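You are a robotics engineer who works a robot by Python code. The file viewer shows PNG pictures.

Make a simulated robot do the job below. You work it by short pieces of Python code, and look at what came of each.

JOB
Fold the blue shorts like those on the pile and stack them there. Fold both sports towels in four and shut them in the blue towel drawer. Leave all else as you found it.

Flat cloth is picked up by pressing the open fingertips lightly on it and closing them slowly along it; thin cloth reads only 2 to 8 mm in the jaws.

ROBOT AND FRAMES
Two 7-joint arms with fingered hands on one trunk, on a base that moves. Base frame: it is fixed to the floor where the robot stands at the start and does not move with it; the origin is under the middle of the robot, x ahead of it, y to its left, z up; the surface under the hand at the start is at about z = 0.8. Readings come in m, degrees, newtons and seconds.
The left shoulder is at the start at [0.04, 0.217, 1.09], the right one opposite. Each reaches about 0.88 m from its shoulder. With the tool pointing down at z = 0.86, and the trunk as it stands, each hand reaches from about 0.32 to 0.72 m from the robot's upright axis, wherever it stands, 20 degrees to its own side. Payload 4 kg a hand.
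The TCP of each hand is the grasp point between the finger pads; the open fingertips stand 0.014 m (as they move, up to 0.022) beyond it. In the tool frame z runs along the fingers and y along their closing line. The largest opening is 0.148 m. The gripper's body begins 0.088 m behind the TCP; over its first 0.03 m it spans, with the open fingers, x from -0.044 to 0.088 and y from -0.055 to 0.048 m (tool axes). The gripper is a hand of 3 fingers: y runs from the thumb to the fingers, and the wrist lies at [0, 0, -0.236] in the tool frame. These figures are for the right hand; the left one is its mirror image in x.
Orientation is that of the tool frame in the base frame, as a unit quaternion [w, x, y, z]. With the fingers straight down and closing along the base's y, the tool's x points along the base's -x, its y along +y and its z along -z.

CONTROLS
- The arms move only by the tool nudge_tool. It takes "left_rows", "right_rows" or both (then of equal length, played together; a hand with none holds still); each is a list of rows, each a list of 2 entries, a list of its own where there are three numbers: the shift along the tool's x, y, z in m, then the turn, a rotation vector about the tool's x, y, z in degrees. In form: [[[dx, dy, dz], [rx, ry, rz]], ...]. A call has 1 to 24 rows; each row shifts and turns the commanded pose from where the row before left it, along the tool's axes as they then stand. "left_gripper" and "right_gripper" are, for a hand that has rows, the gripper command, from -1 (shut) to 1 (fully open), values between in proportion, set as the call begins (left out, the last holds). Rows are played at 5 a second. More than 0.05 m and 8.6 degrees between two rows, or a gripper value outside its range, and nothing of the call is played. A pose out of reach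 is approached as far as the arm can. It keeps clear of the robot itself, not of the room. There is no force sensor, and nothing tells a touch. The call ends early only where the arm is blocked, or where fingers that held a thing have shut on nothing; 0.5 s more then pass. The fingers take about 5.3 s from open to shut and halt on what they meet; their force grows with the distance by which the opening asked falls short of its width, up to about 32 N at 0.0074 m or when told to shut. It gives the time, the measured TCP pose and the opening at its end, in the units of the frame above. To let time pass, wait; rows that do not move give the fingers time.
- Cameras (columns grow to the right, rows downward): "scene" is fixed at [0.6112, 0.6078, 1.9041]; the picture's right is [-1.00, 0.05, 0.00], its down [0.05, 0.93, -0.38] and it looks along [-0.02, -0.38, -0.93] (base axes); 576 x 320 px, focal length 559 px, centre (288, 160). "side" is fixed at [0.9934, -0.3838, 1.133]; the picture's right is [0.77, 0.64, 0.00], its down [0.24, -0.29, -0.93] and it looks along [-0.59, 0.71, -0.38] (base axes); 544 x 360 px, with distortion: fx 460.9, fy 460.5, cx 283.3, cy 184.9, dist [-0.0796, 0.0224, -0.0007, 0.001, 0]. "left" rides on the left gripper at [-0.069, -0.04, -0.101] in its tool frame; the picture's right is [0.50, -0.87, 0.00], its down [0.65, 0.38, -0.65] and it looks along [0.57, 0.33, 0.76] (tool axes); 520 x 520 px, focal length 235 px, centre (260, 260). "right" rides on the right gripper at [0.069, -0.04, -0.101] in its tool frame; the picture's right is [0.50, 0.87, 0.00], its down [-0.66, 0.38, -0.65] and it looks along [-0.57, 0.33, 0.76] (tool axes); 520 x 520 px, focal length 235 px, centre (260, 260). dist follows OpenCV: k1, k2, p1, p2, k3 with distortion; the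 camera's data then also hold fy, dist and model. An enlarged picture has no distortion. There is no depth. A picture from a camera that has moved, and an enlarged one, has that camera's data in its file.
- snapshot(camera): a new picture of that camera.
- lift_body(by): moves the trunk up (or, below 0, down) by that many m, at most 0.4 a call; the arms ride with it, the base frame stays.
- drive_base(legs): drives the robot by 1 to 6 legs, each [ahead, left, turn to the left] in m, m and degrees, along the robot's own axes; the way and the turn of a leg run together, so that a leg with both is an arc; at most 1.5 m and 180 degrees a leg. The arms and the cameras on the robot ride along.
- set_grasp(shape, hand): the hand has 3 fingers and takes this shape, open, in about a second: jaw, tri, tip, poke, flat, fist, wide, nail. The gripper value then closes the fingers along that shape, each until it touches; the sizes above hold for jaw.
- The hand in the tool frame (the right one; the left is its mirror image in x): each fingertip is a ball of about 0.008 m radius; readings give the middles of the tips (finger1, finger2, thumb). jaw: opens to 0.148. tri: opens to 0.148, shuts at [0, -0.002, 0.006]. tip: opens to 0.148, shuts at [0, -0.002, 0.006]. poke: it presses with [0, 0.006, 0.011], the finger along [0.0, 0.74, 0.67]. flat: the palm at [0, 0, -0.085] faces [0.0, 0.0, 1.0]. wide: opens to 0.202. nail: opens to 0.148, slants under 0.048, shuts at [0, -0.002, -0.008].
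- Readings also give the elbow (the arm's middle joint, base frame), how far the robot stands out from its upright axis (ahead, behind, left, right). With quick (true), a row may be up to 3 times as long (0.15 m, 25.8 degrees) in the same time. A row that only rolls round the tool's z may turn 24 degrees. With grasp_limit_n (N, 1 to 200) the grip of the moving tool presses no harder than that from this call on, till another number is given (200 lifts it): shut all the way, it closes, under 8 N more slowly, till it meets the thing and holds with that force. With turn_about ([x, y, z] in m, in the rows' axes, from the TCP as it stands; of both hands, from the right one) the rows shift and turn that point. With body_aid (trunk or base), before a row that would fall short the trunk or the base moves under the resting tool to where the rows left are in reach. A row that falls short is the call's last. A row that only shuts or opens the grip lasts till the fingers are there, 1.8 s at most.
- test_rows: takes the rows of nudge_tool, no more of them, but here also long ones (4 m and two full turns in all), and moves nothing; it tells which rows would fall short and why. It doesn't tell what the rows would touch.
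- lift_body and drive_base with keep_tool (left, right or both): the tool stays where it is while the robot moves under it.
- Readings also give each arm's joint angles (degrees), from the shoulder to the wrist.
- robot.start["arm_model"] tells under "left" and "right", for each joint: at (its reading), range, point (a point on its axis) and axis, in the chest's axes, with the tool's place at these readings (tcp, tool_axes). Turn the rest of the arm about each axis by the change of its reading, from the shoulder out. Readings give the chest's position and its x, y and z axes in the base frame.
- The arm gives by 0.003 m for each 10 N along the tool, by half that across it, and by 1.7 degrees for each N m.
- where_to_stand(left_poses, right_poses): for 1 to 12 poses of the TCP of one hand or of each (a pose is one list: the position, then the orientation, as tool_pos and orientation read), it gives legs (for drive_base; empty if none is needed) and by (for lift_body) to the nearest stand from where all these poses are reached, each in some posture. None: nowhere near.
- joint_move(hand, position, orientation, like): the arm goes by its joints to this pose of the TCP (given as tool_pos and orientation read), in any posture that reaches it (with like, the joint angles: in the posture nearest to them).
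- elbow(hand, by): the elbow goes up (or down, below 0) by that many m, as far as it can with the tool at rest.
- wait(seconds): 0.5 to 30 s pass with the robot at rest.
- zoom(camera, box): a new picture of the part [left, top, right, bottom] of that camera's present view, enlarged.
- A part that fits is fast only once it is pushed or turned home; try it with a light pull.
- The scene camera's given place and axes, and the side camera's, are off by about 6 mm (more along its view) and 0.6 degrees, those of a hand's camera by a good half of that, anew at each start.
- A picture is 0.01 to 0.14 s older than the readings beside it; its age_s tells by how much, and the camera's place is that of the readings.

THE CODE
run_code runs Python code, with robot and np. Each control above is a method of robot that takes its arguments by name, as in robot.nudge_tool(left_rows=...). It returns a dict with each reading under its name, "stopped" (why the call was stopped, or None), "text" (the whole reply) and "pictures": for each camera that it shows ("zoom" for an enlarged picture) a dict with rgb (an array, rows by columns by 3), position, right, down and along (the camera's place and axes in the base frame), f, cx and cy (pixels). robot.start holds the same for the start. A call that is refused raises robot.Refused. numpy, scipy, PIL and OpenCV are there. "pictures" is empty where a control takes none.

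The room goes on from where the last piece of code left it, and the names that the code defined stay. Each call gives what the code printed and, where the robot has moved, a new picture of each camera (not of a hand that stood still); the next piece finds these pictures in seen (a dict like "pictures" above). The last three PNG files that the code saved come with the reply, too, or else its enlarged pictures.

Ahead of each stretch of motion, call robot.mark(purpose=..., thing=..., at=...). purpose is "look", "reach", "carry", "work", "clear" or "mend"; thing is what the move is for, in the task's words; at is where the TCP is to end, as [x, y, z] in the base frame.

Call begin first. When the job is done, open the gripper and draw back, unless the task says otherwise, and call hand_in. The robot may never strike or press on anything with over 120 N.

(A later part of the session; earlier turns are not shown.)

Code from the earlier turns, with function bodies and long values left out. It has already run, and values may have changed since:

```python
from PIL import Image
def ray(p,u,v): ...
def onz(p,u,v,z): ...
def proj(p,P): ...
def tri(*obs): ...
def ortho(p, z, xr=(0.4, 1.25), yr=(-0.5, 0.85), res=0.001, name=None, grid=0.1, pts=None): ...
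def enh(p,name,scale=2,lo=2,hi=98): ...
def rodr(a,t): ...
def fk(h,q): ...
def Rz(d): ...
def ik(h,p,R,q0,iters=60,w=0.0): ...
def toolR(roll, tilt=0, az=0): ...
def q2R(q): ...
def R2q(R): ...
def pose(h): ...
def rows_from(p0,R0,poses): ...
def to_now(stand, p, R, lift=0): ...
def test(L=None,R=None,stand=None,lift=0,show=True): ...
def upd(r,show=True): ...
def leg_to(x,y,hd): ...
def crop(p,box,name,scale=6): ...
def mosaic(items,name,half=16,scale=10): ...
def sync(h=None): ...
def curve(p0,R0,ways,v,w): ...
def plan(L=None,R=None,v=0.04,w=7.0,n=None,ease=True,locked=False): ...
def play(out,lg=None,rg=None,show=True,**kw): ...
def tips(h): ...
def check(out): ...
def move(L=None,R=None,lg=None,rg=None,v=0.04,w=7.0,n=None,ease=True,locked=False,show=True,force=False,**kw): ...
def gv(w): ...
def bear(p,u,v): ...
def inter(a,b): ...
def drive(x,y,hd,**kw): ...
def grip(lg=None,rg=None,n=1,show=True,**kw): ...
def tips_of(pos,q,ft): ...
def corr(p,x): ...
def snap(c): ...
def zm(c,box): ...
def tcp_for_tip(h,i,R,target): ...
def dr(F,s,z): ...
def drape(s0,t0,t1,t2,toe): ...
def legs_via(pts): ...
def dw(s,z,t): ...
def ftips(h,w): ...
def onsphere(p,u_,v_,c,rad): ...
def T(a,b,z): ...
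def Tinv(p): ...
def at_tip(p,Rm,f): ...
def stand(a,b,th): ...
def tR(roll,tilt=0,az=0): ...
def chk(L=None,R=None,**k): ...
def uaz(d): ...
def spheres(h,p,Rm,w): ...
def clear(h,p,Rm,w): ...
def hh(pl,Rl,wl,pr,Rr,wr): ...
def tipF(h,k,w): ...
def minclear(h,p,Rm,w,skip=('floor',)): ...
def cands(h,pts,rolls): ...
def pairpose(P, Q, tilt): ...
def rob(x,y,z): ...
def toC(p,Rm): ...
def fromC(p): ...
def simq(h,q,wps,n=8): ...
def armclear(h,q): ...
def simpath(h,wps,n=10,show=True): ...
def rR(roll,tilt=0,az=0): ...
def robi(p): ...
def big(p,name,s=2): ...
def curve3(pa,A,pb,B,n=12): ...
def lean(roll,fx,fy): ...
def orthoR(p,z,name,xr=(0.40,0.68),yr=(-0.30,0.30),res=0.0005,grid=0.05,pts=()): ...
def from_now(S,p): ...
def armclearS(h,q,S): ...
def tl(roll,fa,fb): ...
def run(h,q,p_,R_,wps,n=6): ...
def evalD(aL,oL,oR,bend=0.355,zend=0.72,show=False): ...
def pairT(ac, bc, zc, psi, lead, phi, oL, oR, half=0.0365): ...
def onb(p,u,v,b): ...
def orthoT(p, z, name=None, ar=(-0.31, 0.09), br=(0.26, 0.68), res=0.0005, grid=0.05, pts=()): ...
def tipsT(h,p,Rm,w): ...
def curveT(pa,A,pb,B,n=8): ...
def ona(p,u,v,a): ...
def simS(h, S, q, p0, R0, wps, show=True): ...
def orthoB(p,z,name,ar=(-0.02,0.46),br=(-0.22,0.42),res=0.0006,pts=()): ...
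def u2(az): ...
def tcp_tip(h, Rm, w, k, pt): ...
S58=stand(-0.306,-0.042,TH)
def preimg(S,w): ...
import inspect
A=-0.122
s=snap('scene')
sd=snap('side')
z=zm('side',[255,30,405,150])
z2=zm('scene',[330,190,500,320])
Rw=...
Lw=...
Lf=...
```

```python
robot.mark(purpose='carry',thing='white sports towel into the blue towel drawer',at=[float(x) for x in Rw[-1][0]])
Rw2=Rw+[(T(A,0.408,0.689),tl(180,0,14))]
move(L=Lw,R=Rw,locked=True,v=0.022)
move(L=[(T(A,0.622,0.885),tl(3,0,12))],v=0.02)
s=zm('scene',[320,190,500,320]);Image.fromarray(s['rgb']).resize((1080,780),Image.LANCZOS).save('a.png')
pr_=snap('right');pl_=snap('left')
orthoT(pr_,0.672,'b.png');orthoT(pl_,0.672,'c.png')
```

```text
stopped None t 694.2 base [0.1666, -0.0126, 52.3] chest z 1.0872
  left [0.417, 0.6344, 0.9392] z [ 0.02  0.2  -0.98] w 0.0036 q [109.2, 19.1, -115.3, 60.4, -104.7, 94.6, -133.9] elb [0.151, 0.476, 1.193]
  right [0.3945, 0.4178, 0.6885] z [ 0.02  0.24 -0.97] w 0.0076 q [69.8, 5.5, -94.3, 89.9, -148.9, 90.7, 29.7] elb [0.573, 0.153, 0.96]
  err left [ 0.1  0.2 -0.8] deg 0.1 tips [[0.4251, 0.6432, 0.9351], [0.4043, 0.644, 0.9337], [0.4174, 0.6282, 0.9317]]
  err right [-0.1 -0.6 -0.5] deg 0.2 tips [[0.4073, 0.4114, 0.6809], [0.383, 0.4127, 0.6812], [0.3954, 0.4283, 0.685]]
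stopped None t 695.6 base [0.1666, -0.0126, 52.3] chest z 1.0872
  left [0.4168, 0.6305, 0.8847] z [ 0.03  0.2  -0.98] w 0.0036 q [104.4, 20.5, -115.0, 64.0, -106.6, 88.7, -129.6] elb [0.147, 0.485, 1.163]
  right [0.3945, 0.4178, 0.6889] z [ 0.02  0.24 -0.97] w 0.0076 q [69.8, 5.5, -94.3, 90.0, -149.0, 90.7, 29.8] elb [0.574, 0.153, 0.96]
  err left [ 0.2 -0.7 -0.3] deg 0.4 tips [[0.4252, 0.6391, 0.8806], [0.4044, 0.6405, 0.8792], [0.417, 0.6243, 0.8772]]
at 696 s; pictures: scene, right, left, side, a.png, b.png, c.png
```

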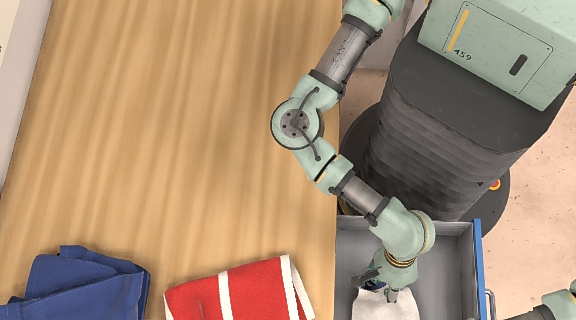

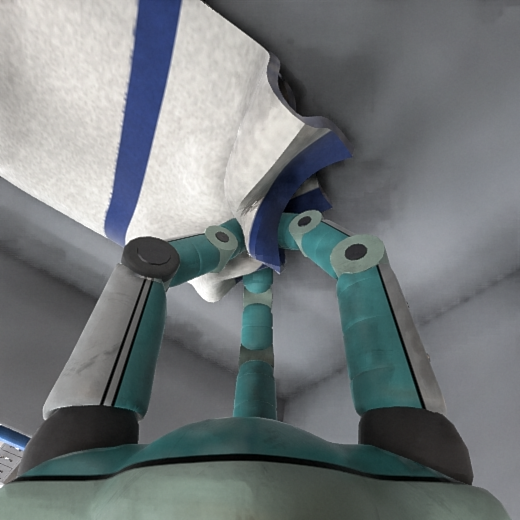

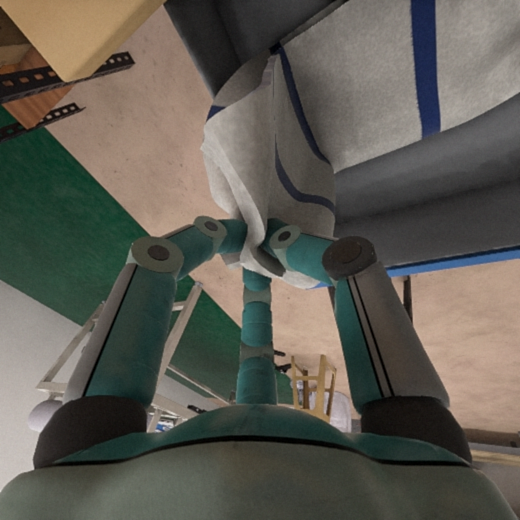

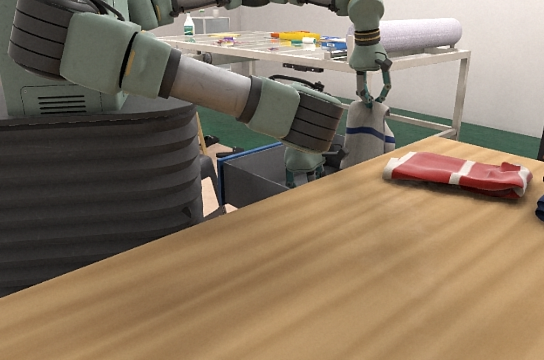

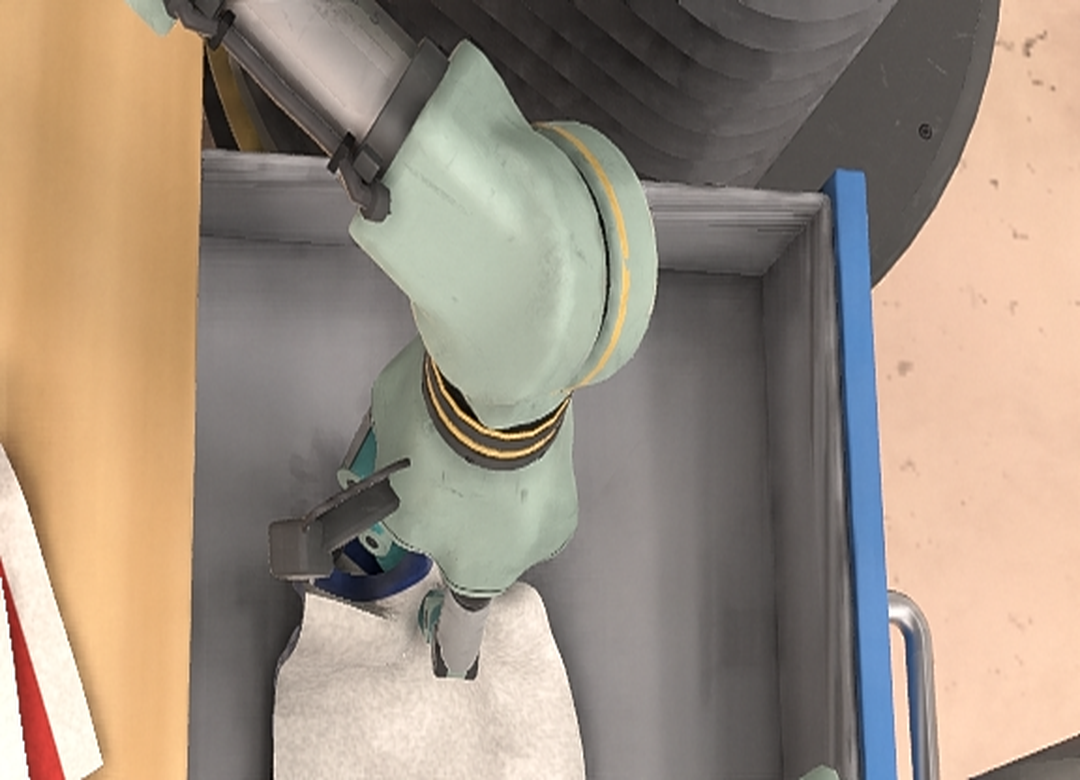

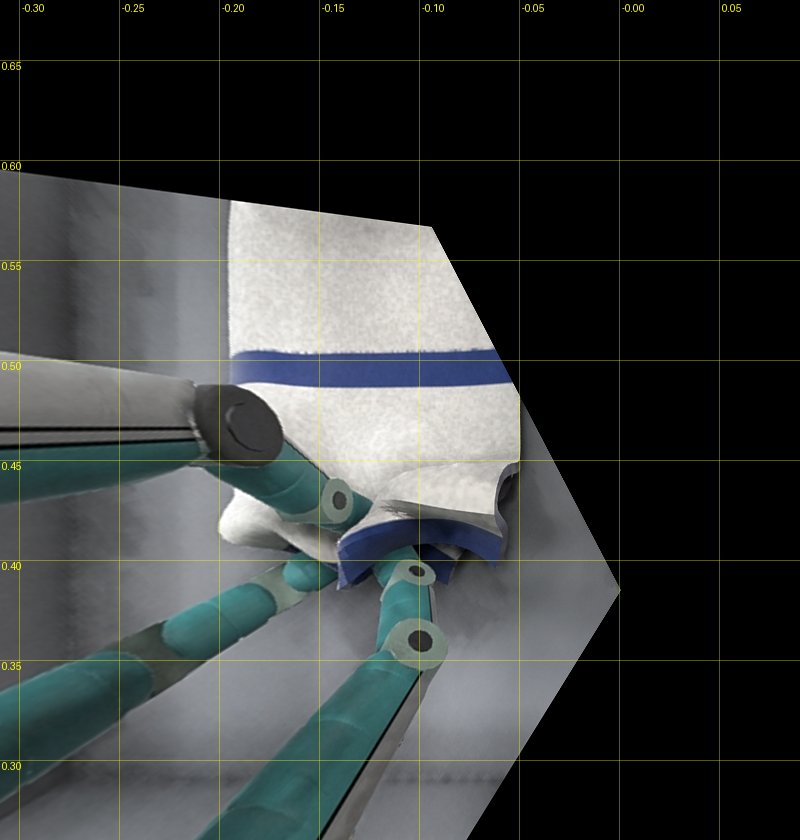

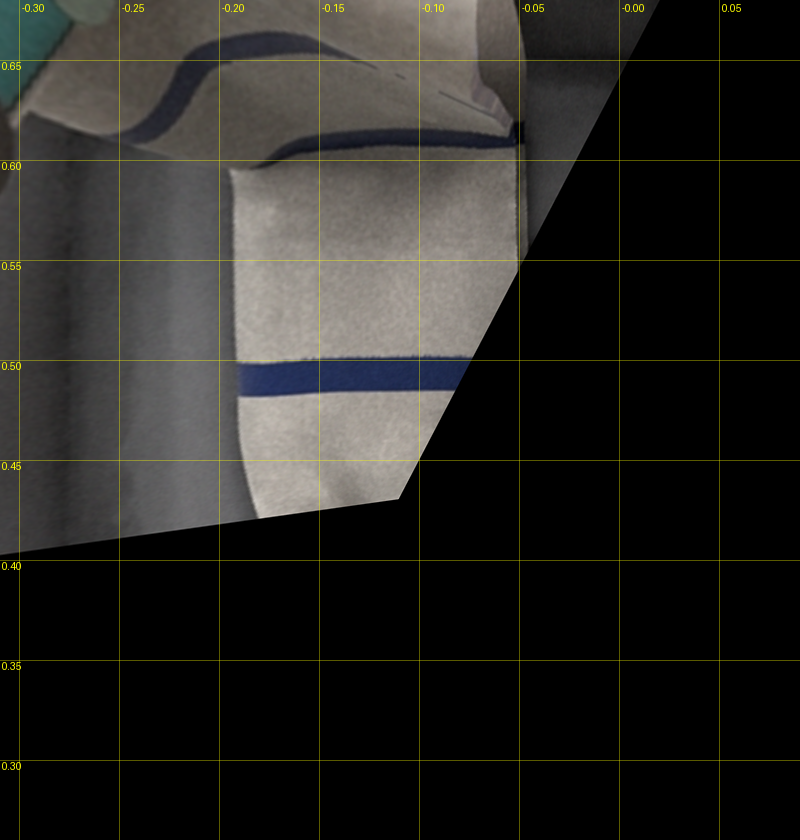

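```python
Rout=[(T(A,0.378,0.72),tl(180,0,14)),(T(A+0.002,0.36,0.80),tl(180,0,14)),(T(-0.06,0.31,0.885),tl(180,0,12))]
for p_,R_ in [(T(A,0.383,0.691),tl(180,0,14))]+Rout: print(clear('right',p_,R_,0.07))
robot.mark(purpose='clear',thing='white sports towel',at=[float(x) for x in Rout[-1][0]])
move(R=[(T(A,0.383,0.691),tl(180,0,14))],rg=gv(0.066),n=12,ease=False)
move(R=Rout[:2],v=0.025)
s=zm('scene',[320,190,500,320]);Image.fromarray(s['rgb']).resize((1080,780),Image.LANCZOS).save('a.png')
pr_=snap('right')
orthoT(pr_,0.672,'b.png');Image.fromarray(pr_['rgb']).resize((1040,1040),Image.LANCZOS).save('c.png')
```

```text
{'table': '0.025 cam', 'front': '0.096 kn', 'near': '0.031 palm', 'far': '0.202 dip', 'floor': '0.007 tip'}
{'table': '0.037 cam', 'front': '0.096 kn', 'near': '0.041 palm', 'far': '0.207 dip', 'floor': '0.036 tip'}
{'table': '0.060 kn', 'front': '0.106 dip', 'near': '0.050 dip', 'far': '0.231 dip', 'floor': '0.116 tip'}
{'table': '0.069 tip', 'front': '0.197 dip', 'near': '0.099 tip', 'far': '0.306 dip', 'floor': '0.202 tip'}
stopped None t 698.9 base [0.1666, -0.0126, 52.3] chest z 1.0864
  left [0.417, 0.6312, 0.8849] z [ 0.03  0.2  -0.98] w 0.0036 q [104.4, 20.4, -115.0, 63.7, -106.5, 88.8, -129.9] elb [0.148, 0.485, 1.163]
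  right [0.3918, 0.3927, 0.6911] z [ 0.02  0.24 -0.97] w 0.0666 q [71.6, 7.9, -97.5, 96.9, -148.9, 90.2, 35.3] elb [0.588, 0.146, 0.968]
  err right [-0.2 -0.8  0.1] deg 0.2 tips [[0.4258, 0.37, 0.6798], [0.3533, 0.3775, 0.68], [0.3962, 0.4335, 0.6953]]
stopped None t 700.5 base [0.1666, -0.0126, 52.3] chest z 1.0864
  left [0.4171, 0.6312, 0.8849] z [ 0.03  0.2  -0.98] w 0.0036 q [104.4, 20.4, -115.0, 63.7, -106.5, 88.8, -129.9] elb [0.148, 0.485, 1.163]
  right [0.3915, 0.3694, 0.8003] z [ 0.02  0.24 -0.97] w 0.0666 q [83.1, 10.8, -92.5, 109.4, -141.8, 100.1, 37.1] elb [0.612, 0.147, 1.042]
  err right [-0.1 -1.   0.3] deg 0.2 tips [[0.4255, 0.3467, 0.789], [0.353, 0.3542, 0.7892], [0.3959, 0.4102, 0.8045]]
at 700 s; pictures: scene, right, side, a.png, b.png, c.png
```

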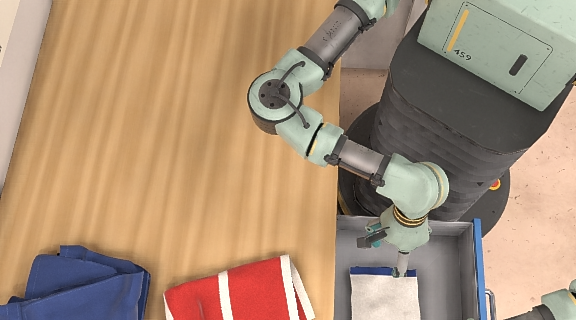

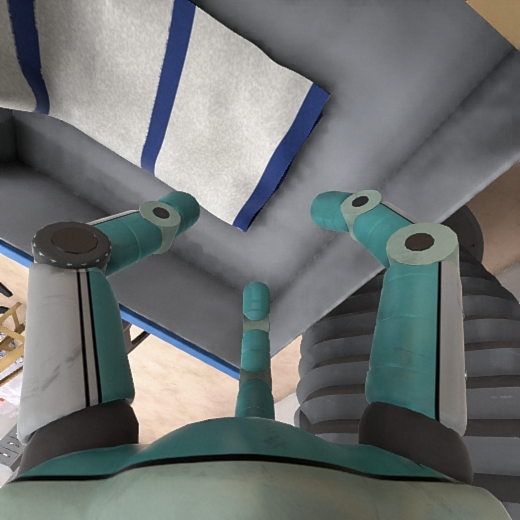

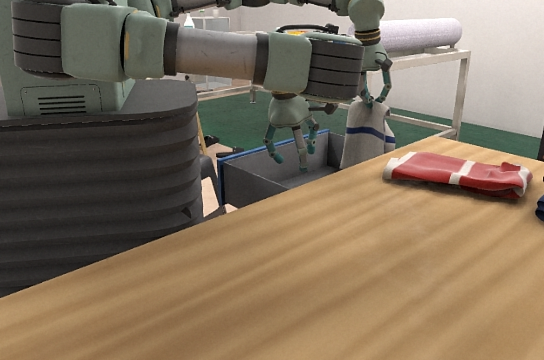

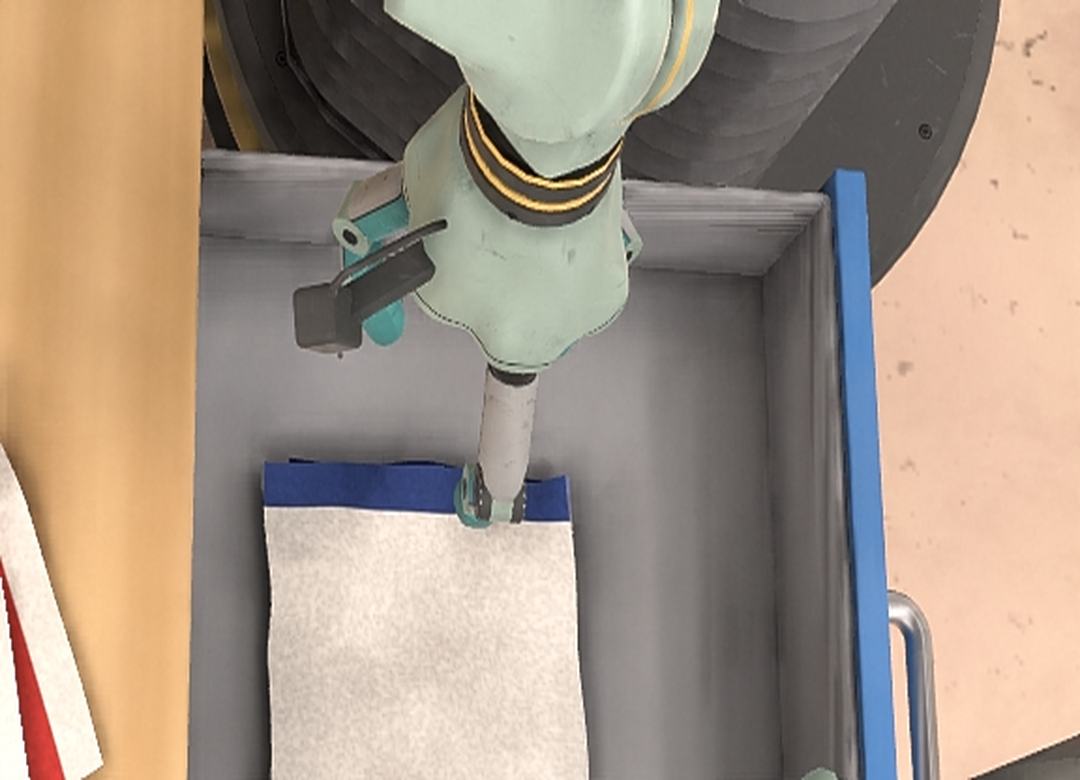

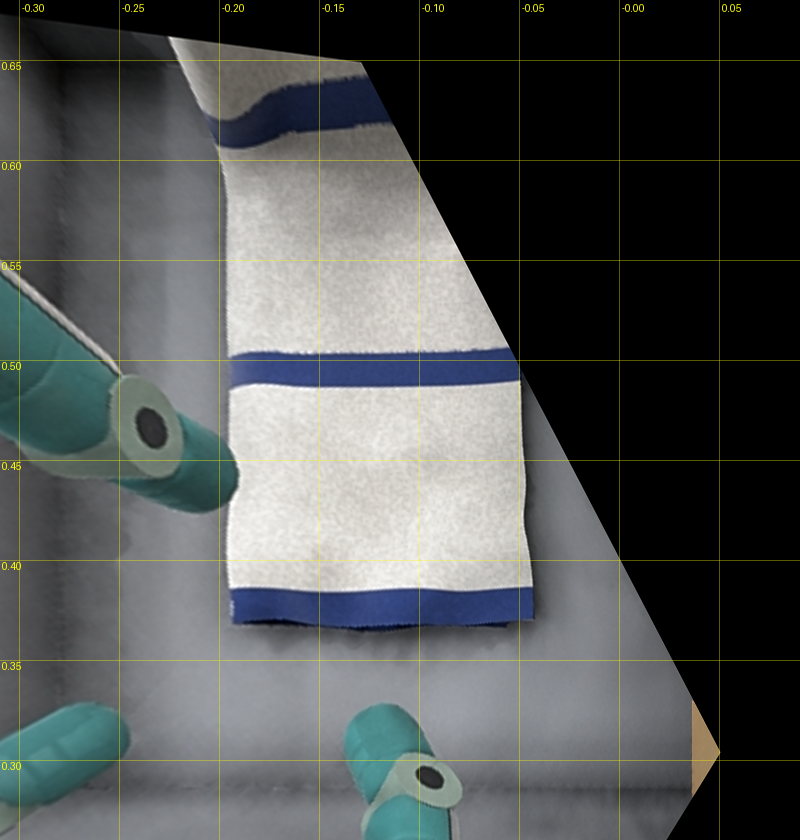

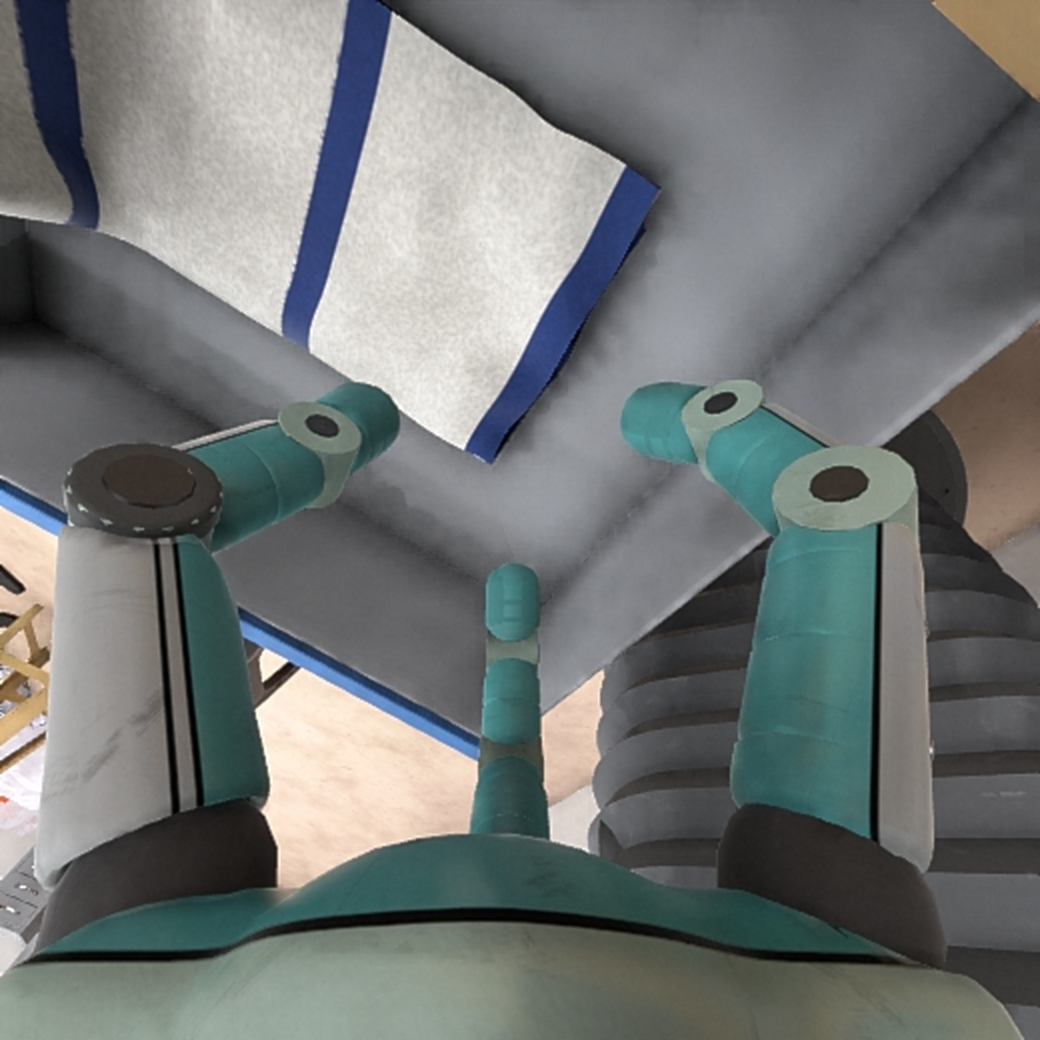

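```python
Rout=[(T(-0.085,0.325,0.885),tl(180,0,12)),(T(0.02,0.27,0.94),tl(180,0,8)),(T(0.10,0.23,0.96),tl(180,0,5)),(T(0.12,0.22,0.96),tl(180,0,5))]
Lf=[(T(A,0.61,0.882),tl(3,0,13)),(T(A,0.56,0.857),tl(3,0,19)),(T(A,0.49,0.805),tl(3,0,28)),(T(A,0.44,0.745),tl(3,0,34))]
out=plan(L=Lf,R=Rout,locked=True,v=0.025)
print(len(out['left']),check(out))
print(min(hh(pl,Rl,0.004,pr,Rr,0.066) for (pl,Rl),(pr,Rr) in zip(out['left'],out['right'])))
print(min(minclear('left',pl,Rl,0.004) for pl,Rl in out['left']),min(minclear('right',pl,Rl,0.066) for pl,Rl in out['right']))
print(simpath('right',Rout),simpath('left',Lf))
for b_,z_,t_ in((0.43,0.72,35),(0.425,0.715,35),(0.42,0.715,33),(0.43,0.71,38)):
    print(b_,z_,t_,clear('left',T(A,b_,z_),tl(3,0,t_),0.05))
```

```text
17 True
(0.139, 'cam', 'kn')
0.024 0.056
   right [92.0, 17.0, -87.0, 115.0, -131.0, 106.0, 32.0] 0.0002 elbow [0.156, 0.135, 1.101]
   right [99.0, 35.0, -85.0, 118.0, -120.0, 110.0, 16.0] 0.0 elbow [0.219, 0.044, 1.14]
   right [104.0, 46.0, -88.0, 114.0, -117.0, 114.0, -0.0] 0.0 elbow [0.245, -0.026, 1.154]
   right [105.0, 49.0, -89.0, 114.0, -117.0, 114.0, -4.0] 0.0001 elbow [0.25, -0.044, 1.153]
  min clear {'table': 0.178, 'front': 0.252, 'near': 0.211, 'far': 0.381, 'wall': 0.433}
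   left [104.0, 21.0, -115.0, 67.0, -108.0, 88.0, -127.0] 0.0002 elbow [-0.375, 0.45, 1.162]
   left [105.0, 22.0, -117.0, 86.0, -118.0, 85.0, -105.0] 0.0 elbow [-0.386, 0.452, 1.165]
   left [103.0, 18.0, -122.0, 104.0, -137.0, 88.0, -79.0] 0.0 elbow [-0.357, 0.447, 1.149]
   left [96.0, 10.0, -128.0, 109.0, -150.0, 94.0, -63.0] 0.0 elbow [-0.307, 0.432, 1.108]
  min clear {'table': 0.126, 'front': 0.172, 'near': 0.116, 'far': 0.293, 'wall': 0.803}
0.178 0.116
0.43 0.72 35 {'table': '0.023 cam', 'front': '0.099 kn', 'near': '0.036 cam', 'far': '0.191 tip', 'floor': '0.023 tip'}
0.425 0.715 35 {'table': '0.023 cam', 'front': '0.099 kn', 'near': '0.030 cam', 'far': '0.196 tip', 'floor': '0.018 tip'}
0.42 0.715 33 {'table': '0.023 cam', 'front': '0.099 kn', 'near': '0.029 cam', 'far': '0.201 tip', 'floor': '0.019 tip'}
0.43 0.71 38 {'table': '0.023 cam', 'front': '0.099 kn', 'near': '0.030 cam', 'far': '0.191 tip', 'floor': '0.012 tip'}
at 700 s; pictures: scene, side
```

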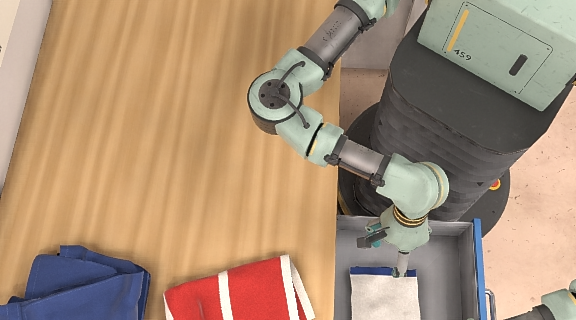

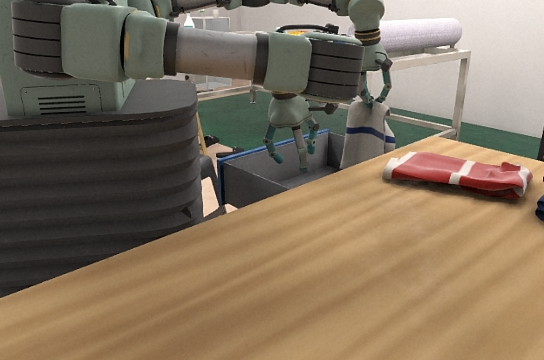

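```python
robot.mark(purpose='work',thing='fold the white sports towel in four',at=[float(x) for x in Lf[-1][0]])
play(out)
pl_=snap('left');pr_=snap('right')
orthoT(pl_,0.682,'a.png');Image.fromarray(pl_['rgb']).resize((1040,1040),Image.LANCZOS).save('b.png')
Image.fromarray(pr_['rgb']).resize((1040,1040),Image.LANCZOS).save('c.png')
```

```text
stopped None t 705.1 base [0.1666, -0.0126, 52.3] chest z 1.0864
  left [0.3983, 0.4504, 0.7451] z [ 0.06  0.56 -0.83] w 0.004 q [97.1, 9.1, -128.3, 109.8, -149.7, 93.7, -62.0] elb [0.213, 0.46, 1.114]
  right [0.6158, 0.2059, 0.9597] z [ 0.01  0.09 -1.  ] w 0.0666 q [105.2, 49.3, -89.0, 114.9, -115.9, 113.2, -2.8] elb [0.717, -0.074, 1.156]
  err left [0.4 0.2 0.1] deg 0.1 tips [[0.4065, 0.4606, 0.7458], [0.3859, 0.462, 0.7441], [0.3988, 0.4475, 0.7358]]
  err right [-0.2 -0.6 -0.3] deg 0.2 tips [[0.6497, 0.1818, 0.9514], [0.5772, 0.1891, 0.9518], [0.6201, 0.2469, 0.9574]]
at 705 s; pictures: scene, right, left, side, a.png, b.png, c.png
```

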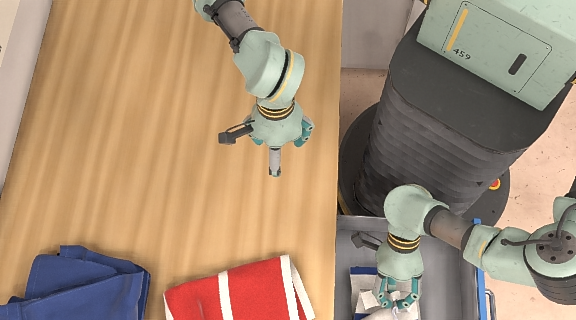

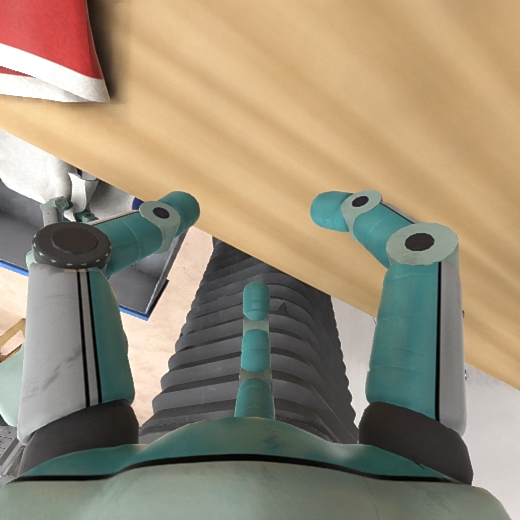

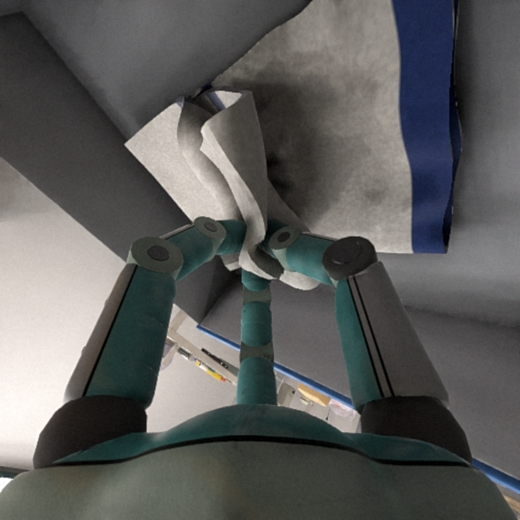

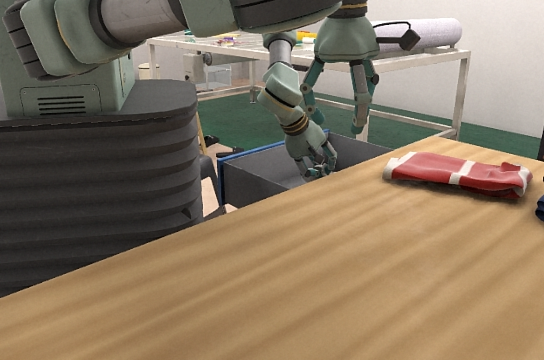

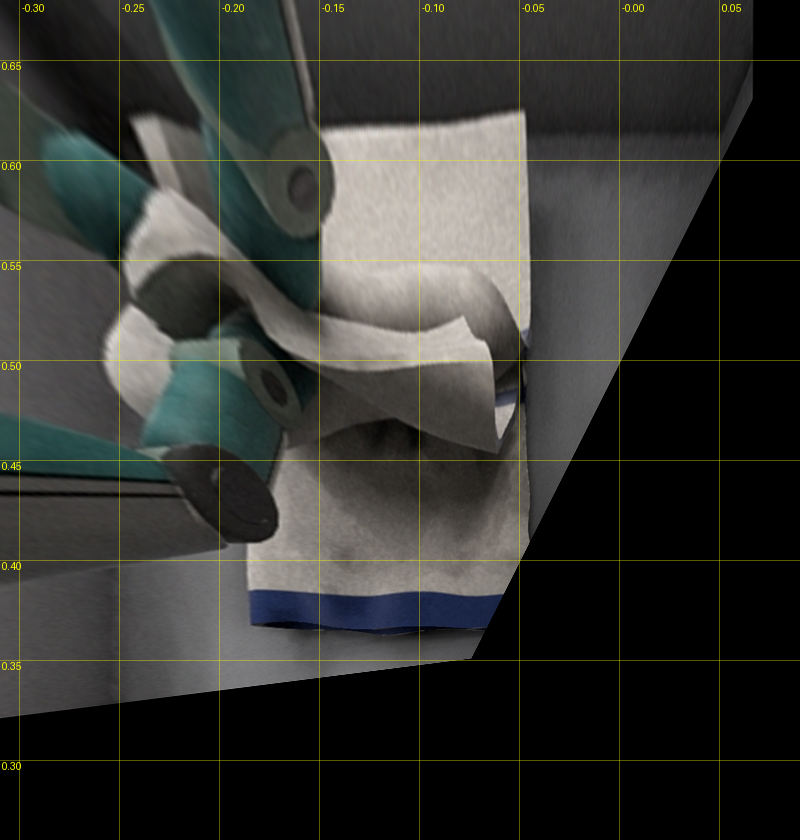

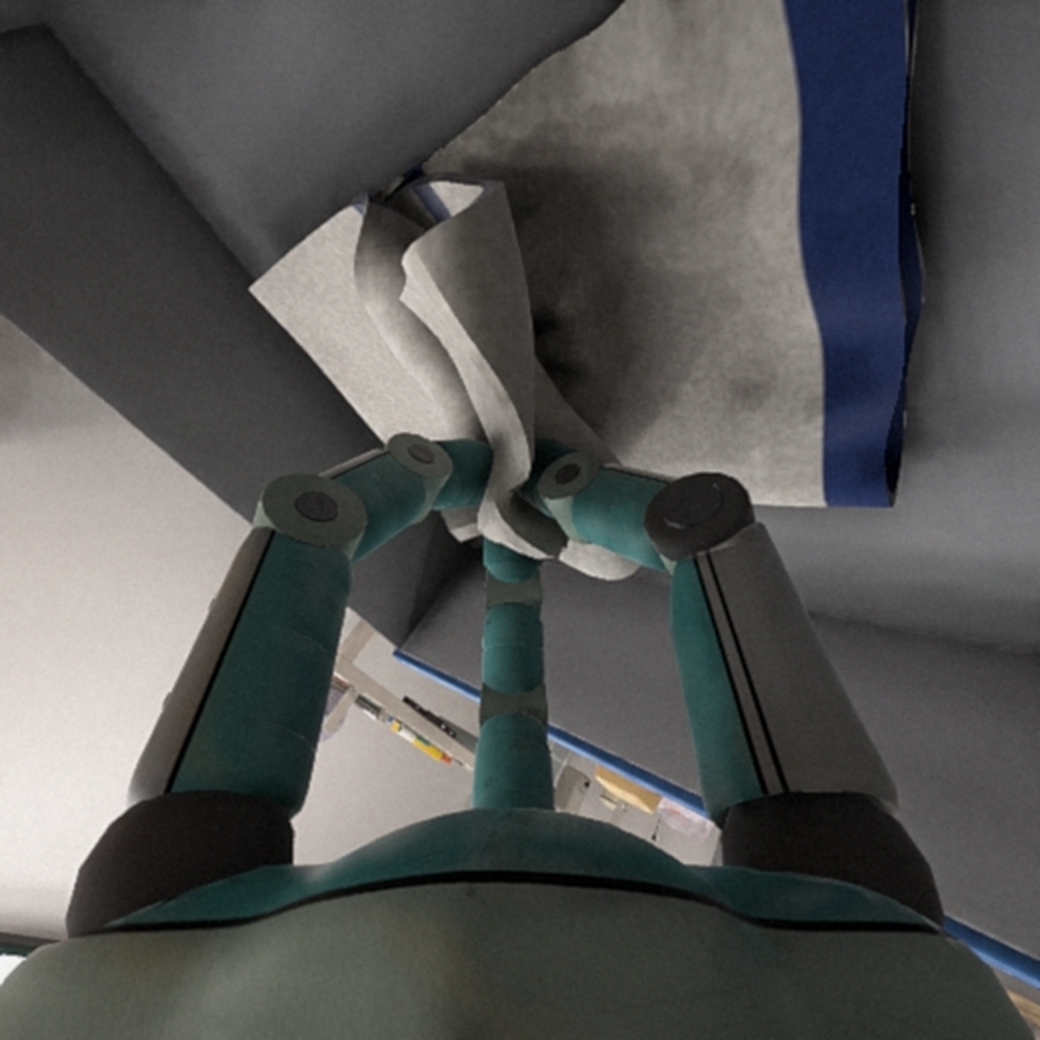

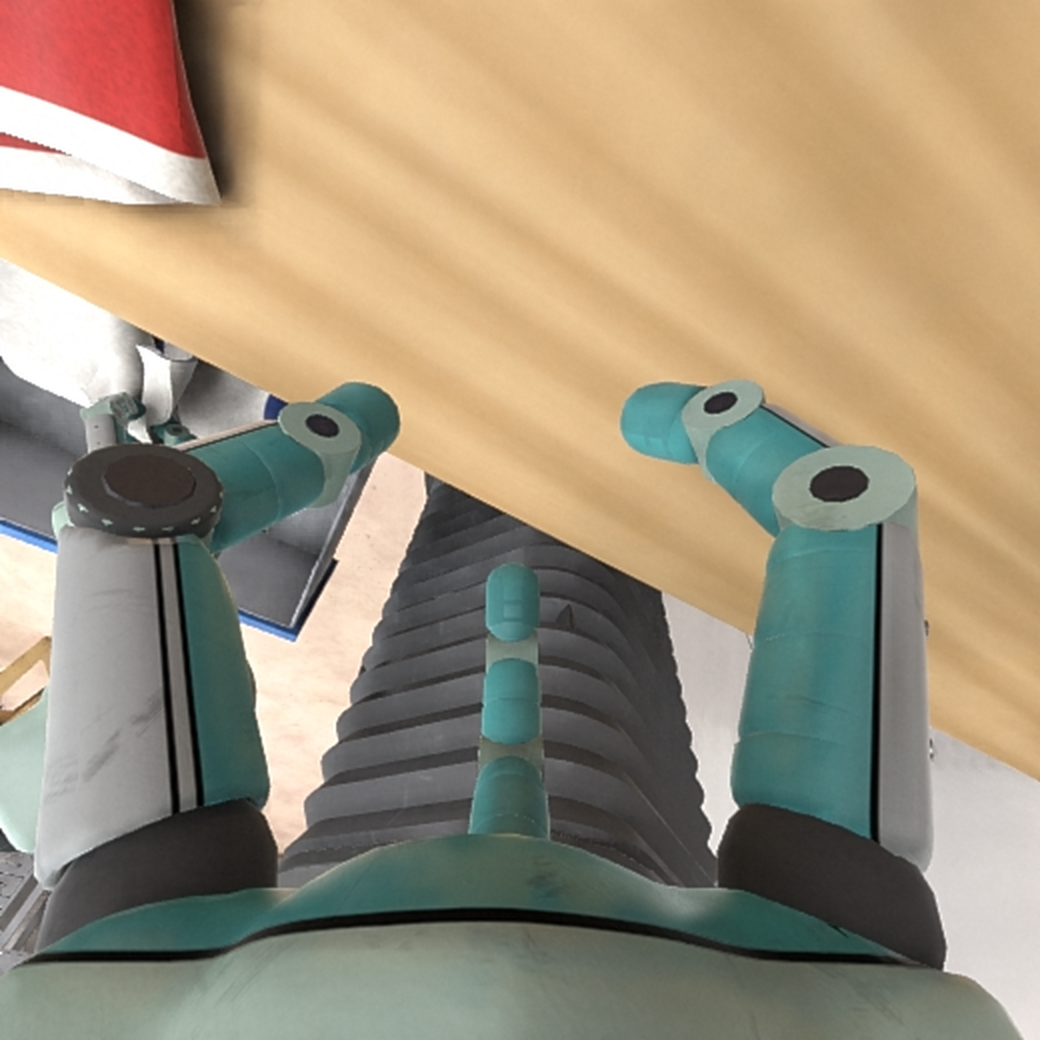

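```python
z=zm('left',[110,50,290,230]);Image.fromarray(z['rgb']).resize((1040,1040),Image.LANCZOS).save('a.png')
z2=zm('right',[0,110,130,240]);Image.fromarray(z2['rgb']).resize((1040,1040),Image.LANCZOS).save('b.png')
z3=zm('scene',[340,250,440,320]);Image.fromarray(z3['rgb']).resize((1000,700),Image.LANCZOS).save('c.png')
print(z['rgb'].shape,z2['rgb'].shape,z3['rgb'].shape)
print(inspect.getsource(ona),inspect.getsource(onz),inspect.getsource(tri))
```

```text
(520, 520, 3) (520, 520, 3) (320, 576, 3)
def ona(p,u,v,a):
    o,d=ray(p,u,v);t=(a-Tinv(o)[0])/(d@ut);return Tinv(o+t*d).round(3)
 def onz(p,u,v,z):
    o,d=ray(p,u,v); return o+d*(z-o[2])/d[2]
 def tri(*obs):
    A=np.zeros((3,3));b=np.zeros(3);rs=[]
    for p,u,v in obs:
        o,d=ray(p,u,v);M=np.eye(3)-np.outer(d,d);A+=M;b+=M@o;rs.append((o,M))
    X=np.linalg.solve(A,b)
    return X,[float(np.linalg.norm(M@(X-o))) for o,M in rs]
at 705 s; pictures: a.png, b.png, c.png
```

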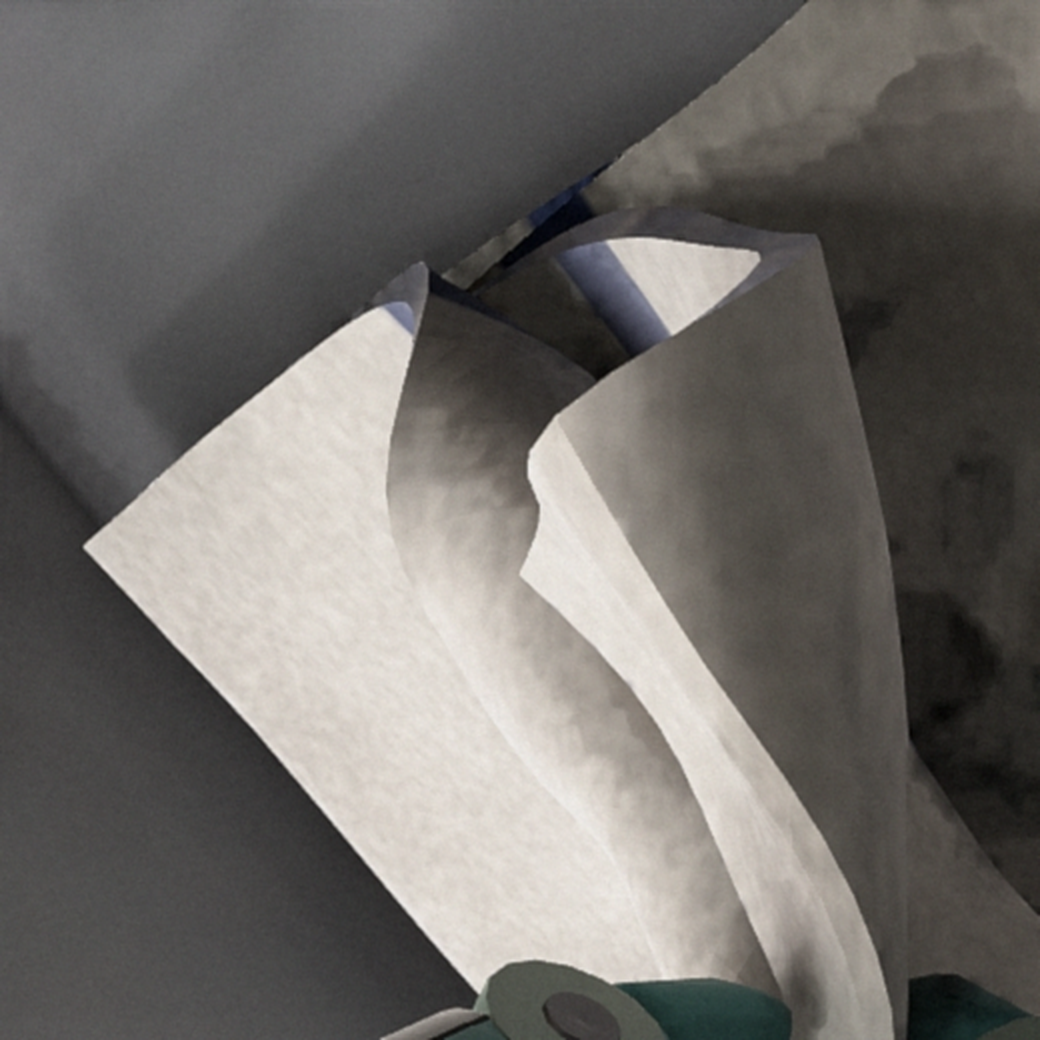

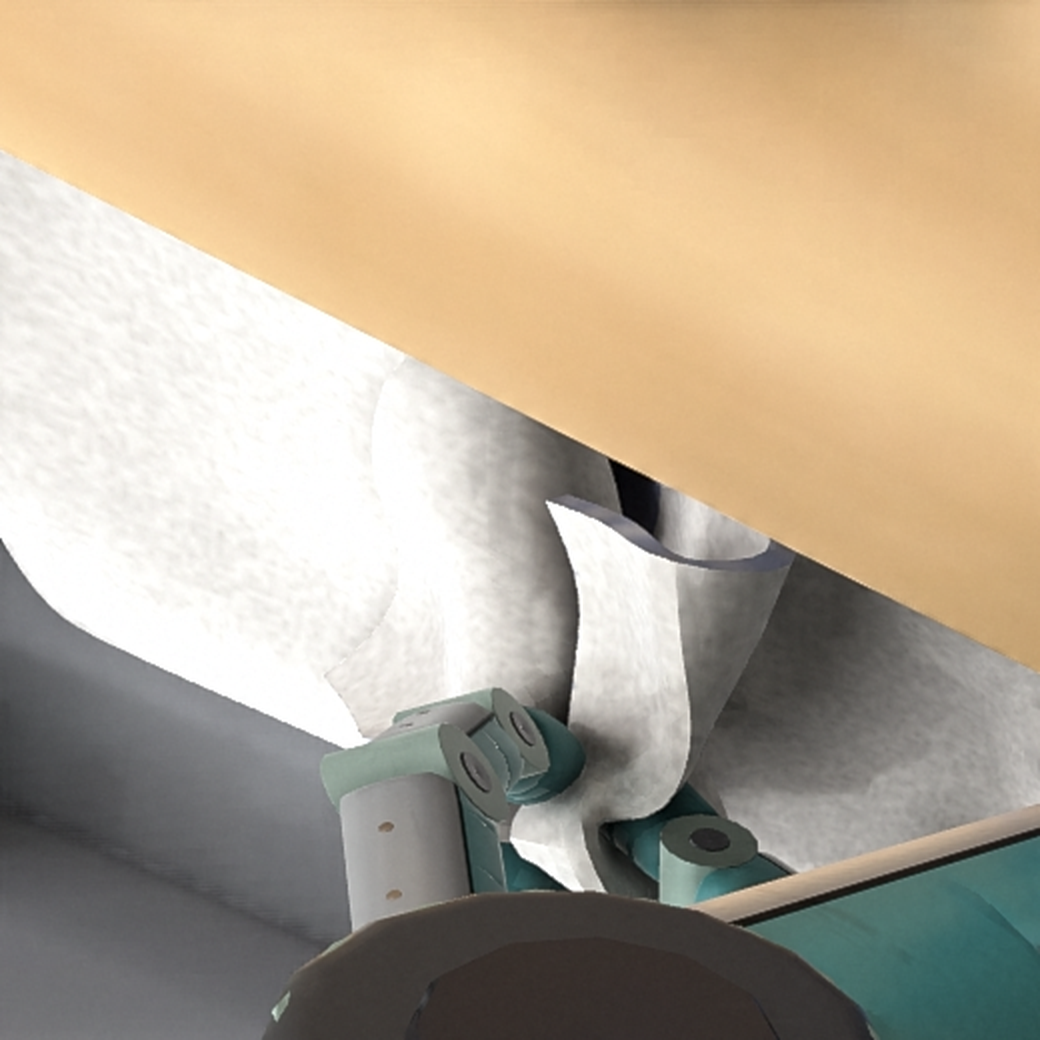

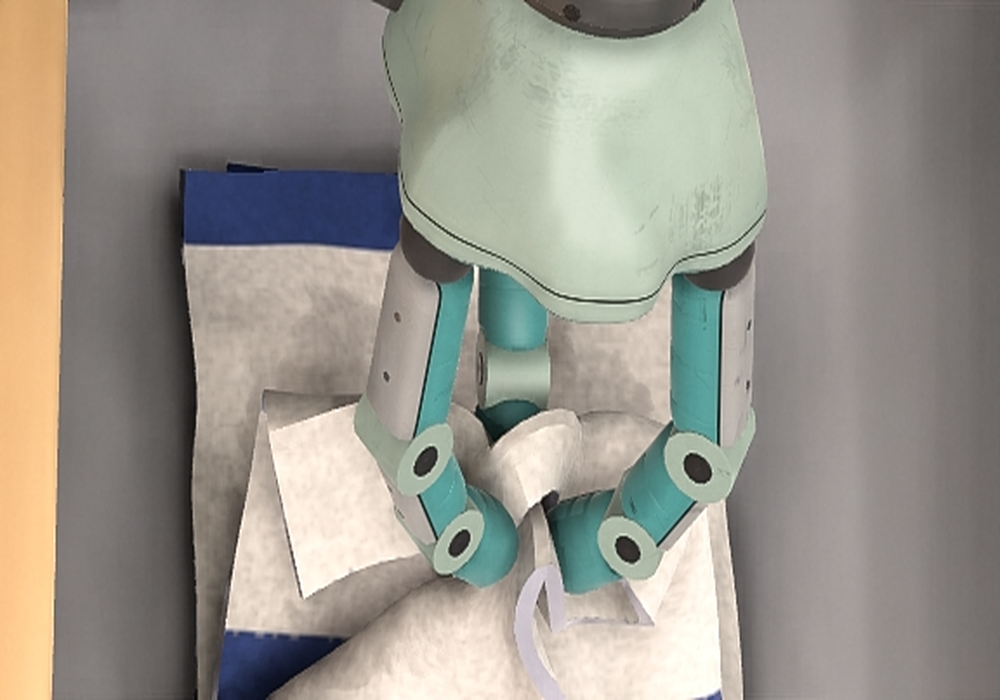

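```python
W1=[(T(A,0.428,0.722),tl(3,0,32))]
W2=[(T(A,0.412,0.714),tl(3,0,14))]
for p_,R_ in W1+W2+[(T(A,0.375,0.712),tl(3,0,6))]: print(clear('left',p_,R_,0.05),tipsT('left',p_,R_,0.05))
print(simpath('left',W1+W2))
robot.mark(purpose='work',thing='fold the white sports towel in four',at=[float(x) for x in W2[-1][0]])
move(L=W1,v=0.012)
move(L=W2,lg=gv(0.05),n=9,ease=False)
pl_=snap('left')
orthoT(pl_,0.682,'a.png');Image.fromarray(pl_['rgb']).resize((1040,1040),Image.LANCZOS).save('b.png')
z3=zm('scene',[330,250,456,320]);Image.fromarray(z3['rgb']).resize((1152,640),Image.LANCZOS).save('c.png')
```

```text
{'table': '0.023 cam', 'front': '0.099 kn', 'near': '0.040 cam', 'far': '0.193 dip', 'floor': '0.026 tip'} [[-0.1203, 0.4032, 0.6994], [-0.1514, 0.4439, 0.7249], [-0.0943, 0.4464, 0.7264]]
{'table': '0.024 cam', 'front': '0.099 kn', 'near': '0.057 kn', 'far': '0.203 dip', 'floor': '0.027 tip'} [[-0.1203, 0.3815, 0.7002], [-0.1514, 0.428, 0.7118], [-0.0943, 0.4309, 0.7125]]
{'table': '0.025 cam', 'front': '0.099 kn', 'near': '0.023 kn', 'far': '0.235 kn', 'floor': '0.030 tip'} [[-0.1203, 0.3429, 0.7026], [-0.1514, 0.3905, 0.7076], [-0.0943, 0.3935, 0.7079]]
   left [94.0, 9.0, -128.0, 108.0, -150.0, 92.0, -61.0] 0.0 elbow [-0.303, 0.43, 1.093]
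   left [91.0, 17.0, -119.0, 103.0, -133.0, 82.0, -75.0] 0.0 elbow [-0.347, 0.448, 1.079]
  min clear {'table': 0.113, 'front': 0.159, 'near': 0.097, 'far': 0.282, 'wall': 0.798}
0.097
stopped None t 706.3 base [0.1666, -0.0126, 52.3] chest z 1.0837
  left [0.397, 0.4389, 0.7226] z [ 0.05  0.53 -0.85] w 0.004 q [94.1, 9.1, -127.5, 108.8, -150.4, 93.6, -62.0] elb [0.214, 0.46, 1.092]
  right [0.6158, 0.2059, 0.9603] z [ 0.01  0.09 -1.  ] w 0.0666 q [105.6, 49.2, -89.0, 114.7, -115.7, 113.6, -3.0] elb [0.716, -0.074, 1.155]
  err left [0.4 0.6 0.6] deg 0.2 tips [[0.4052, 0.4491, 0.7229], [0.3846, 0.4504, 0.7212], [0.3974, 0.4357, 0.7134]]
stopped None t 708.7 base [0.1666, -0.0126, 52.3] chest z 1.0837
  left [0.3955, 0.4224, 0.7139] z [ 0.03  0.24 -0.97] w 0.0511 q [91.1, 17.2, -118.5, 104.2, -133.2, 82.7, -75.2] elb [0.171, 0.484, 1.077]
  right [0.6157, 0.206, 0.9601] z [ 0.01  0.09 -1.  ] w 0.0666 q [105.5, 49.2, -89.0, 114.7, -115.7, 113.6, -3.0] elb [0.716, -0.074, 1.155]
  err left [ 0.5  0.  -0.1] deg 0.2 tips [[0.4253, 0.4395, 0.7117], [0.3675, 0.442, 0.7116], [0.3944, 0.3915, 0.7]]
at 709 s; pictures: scene, left, side, a.png, b.png, c.png
```

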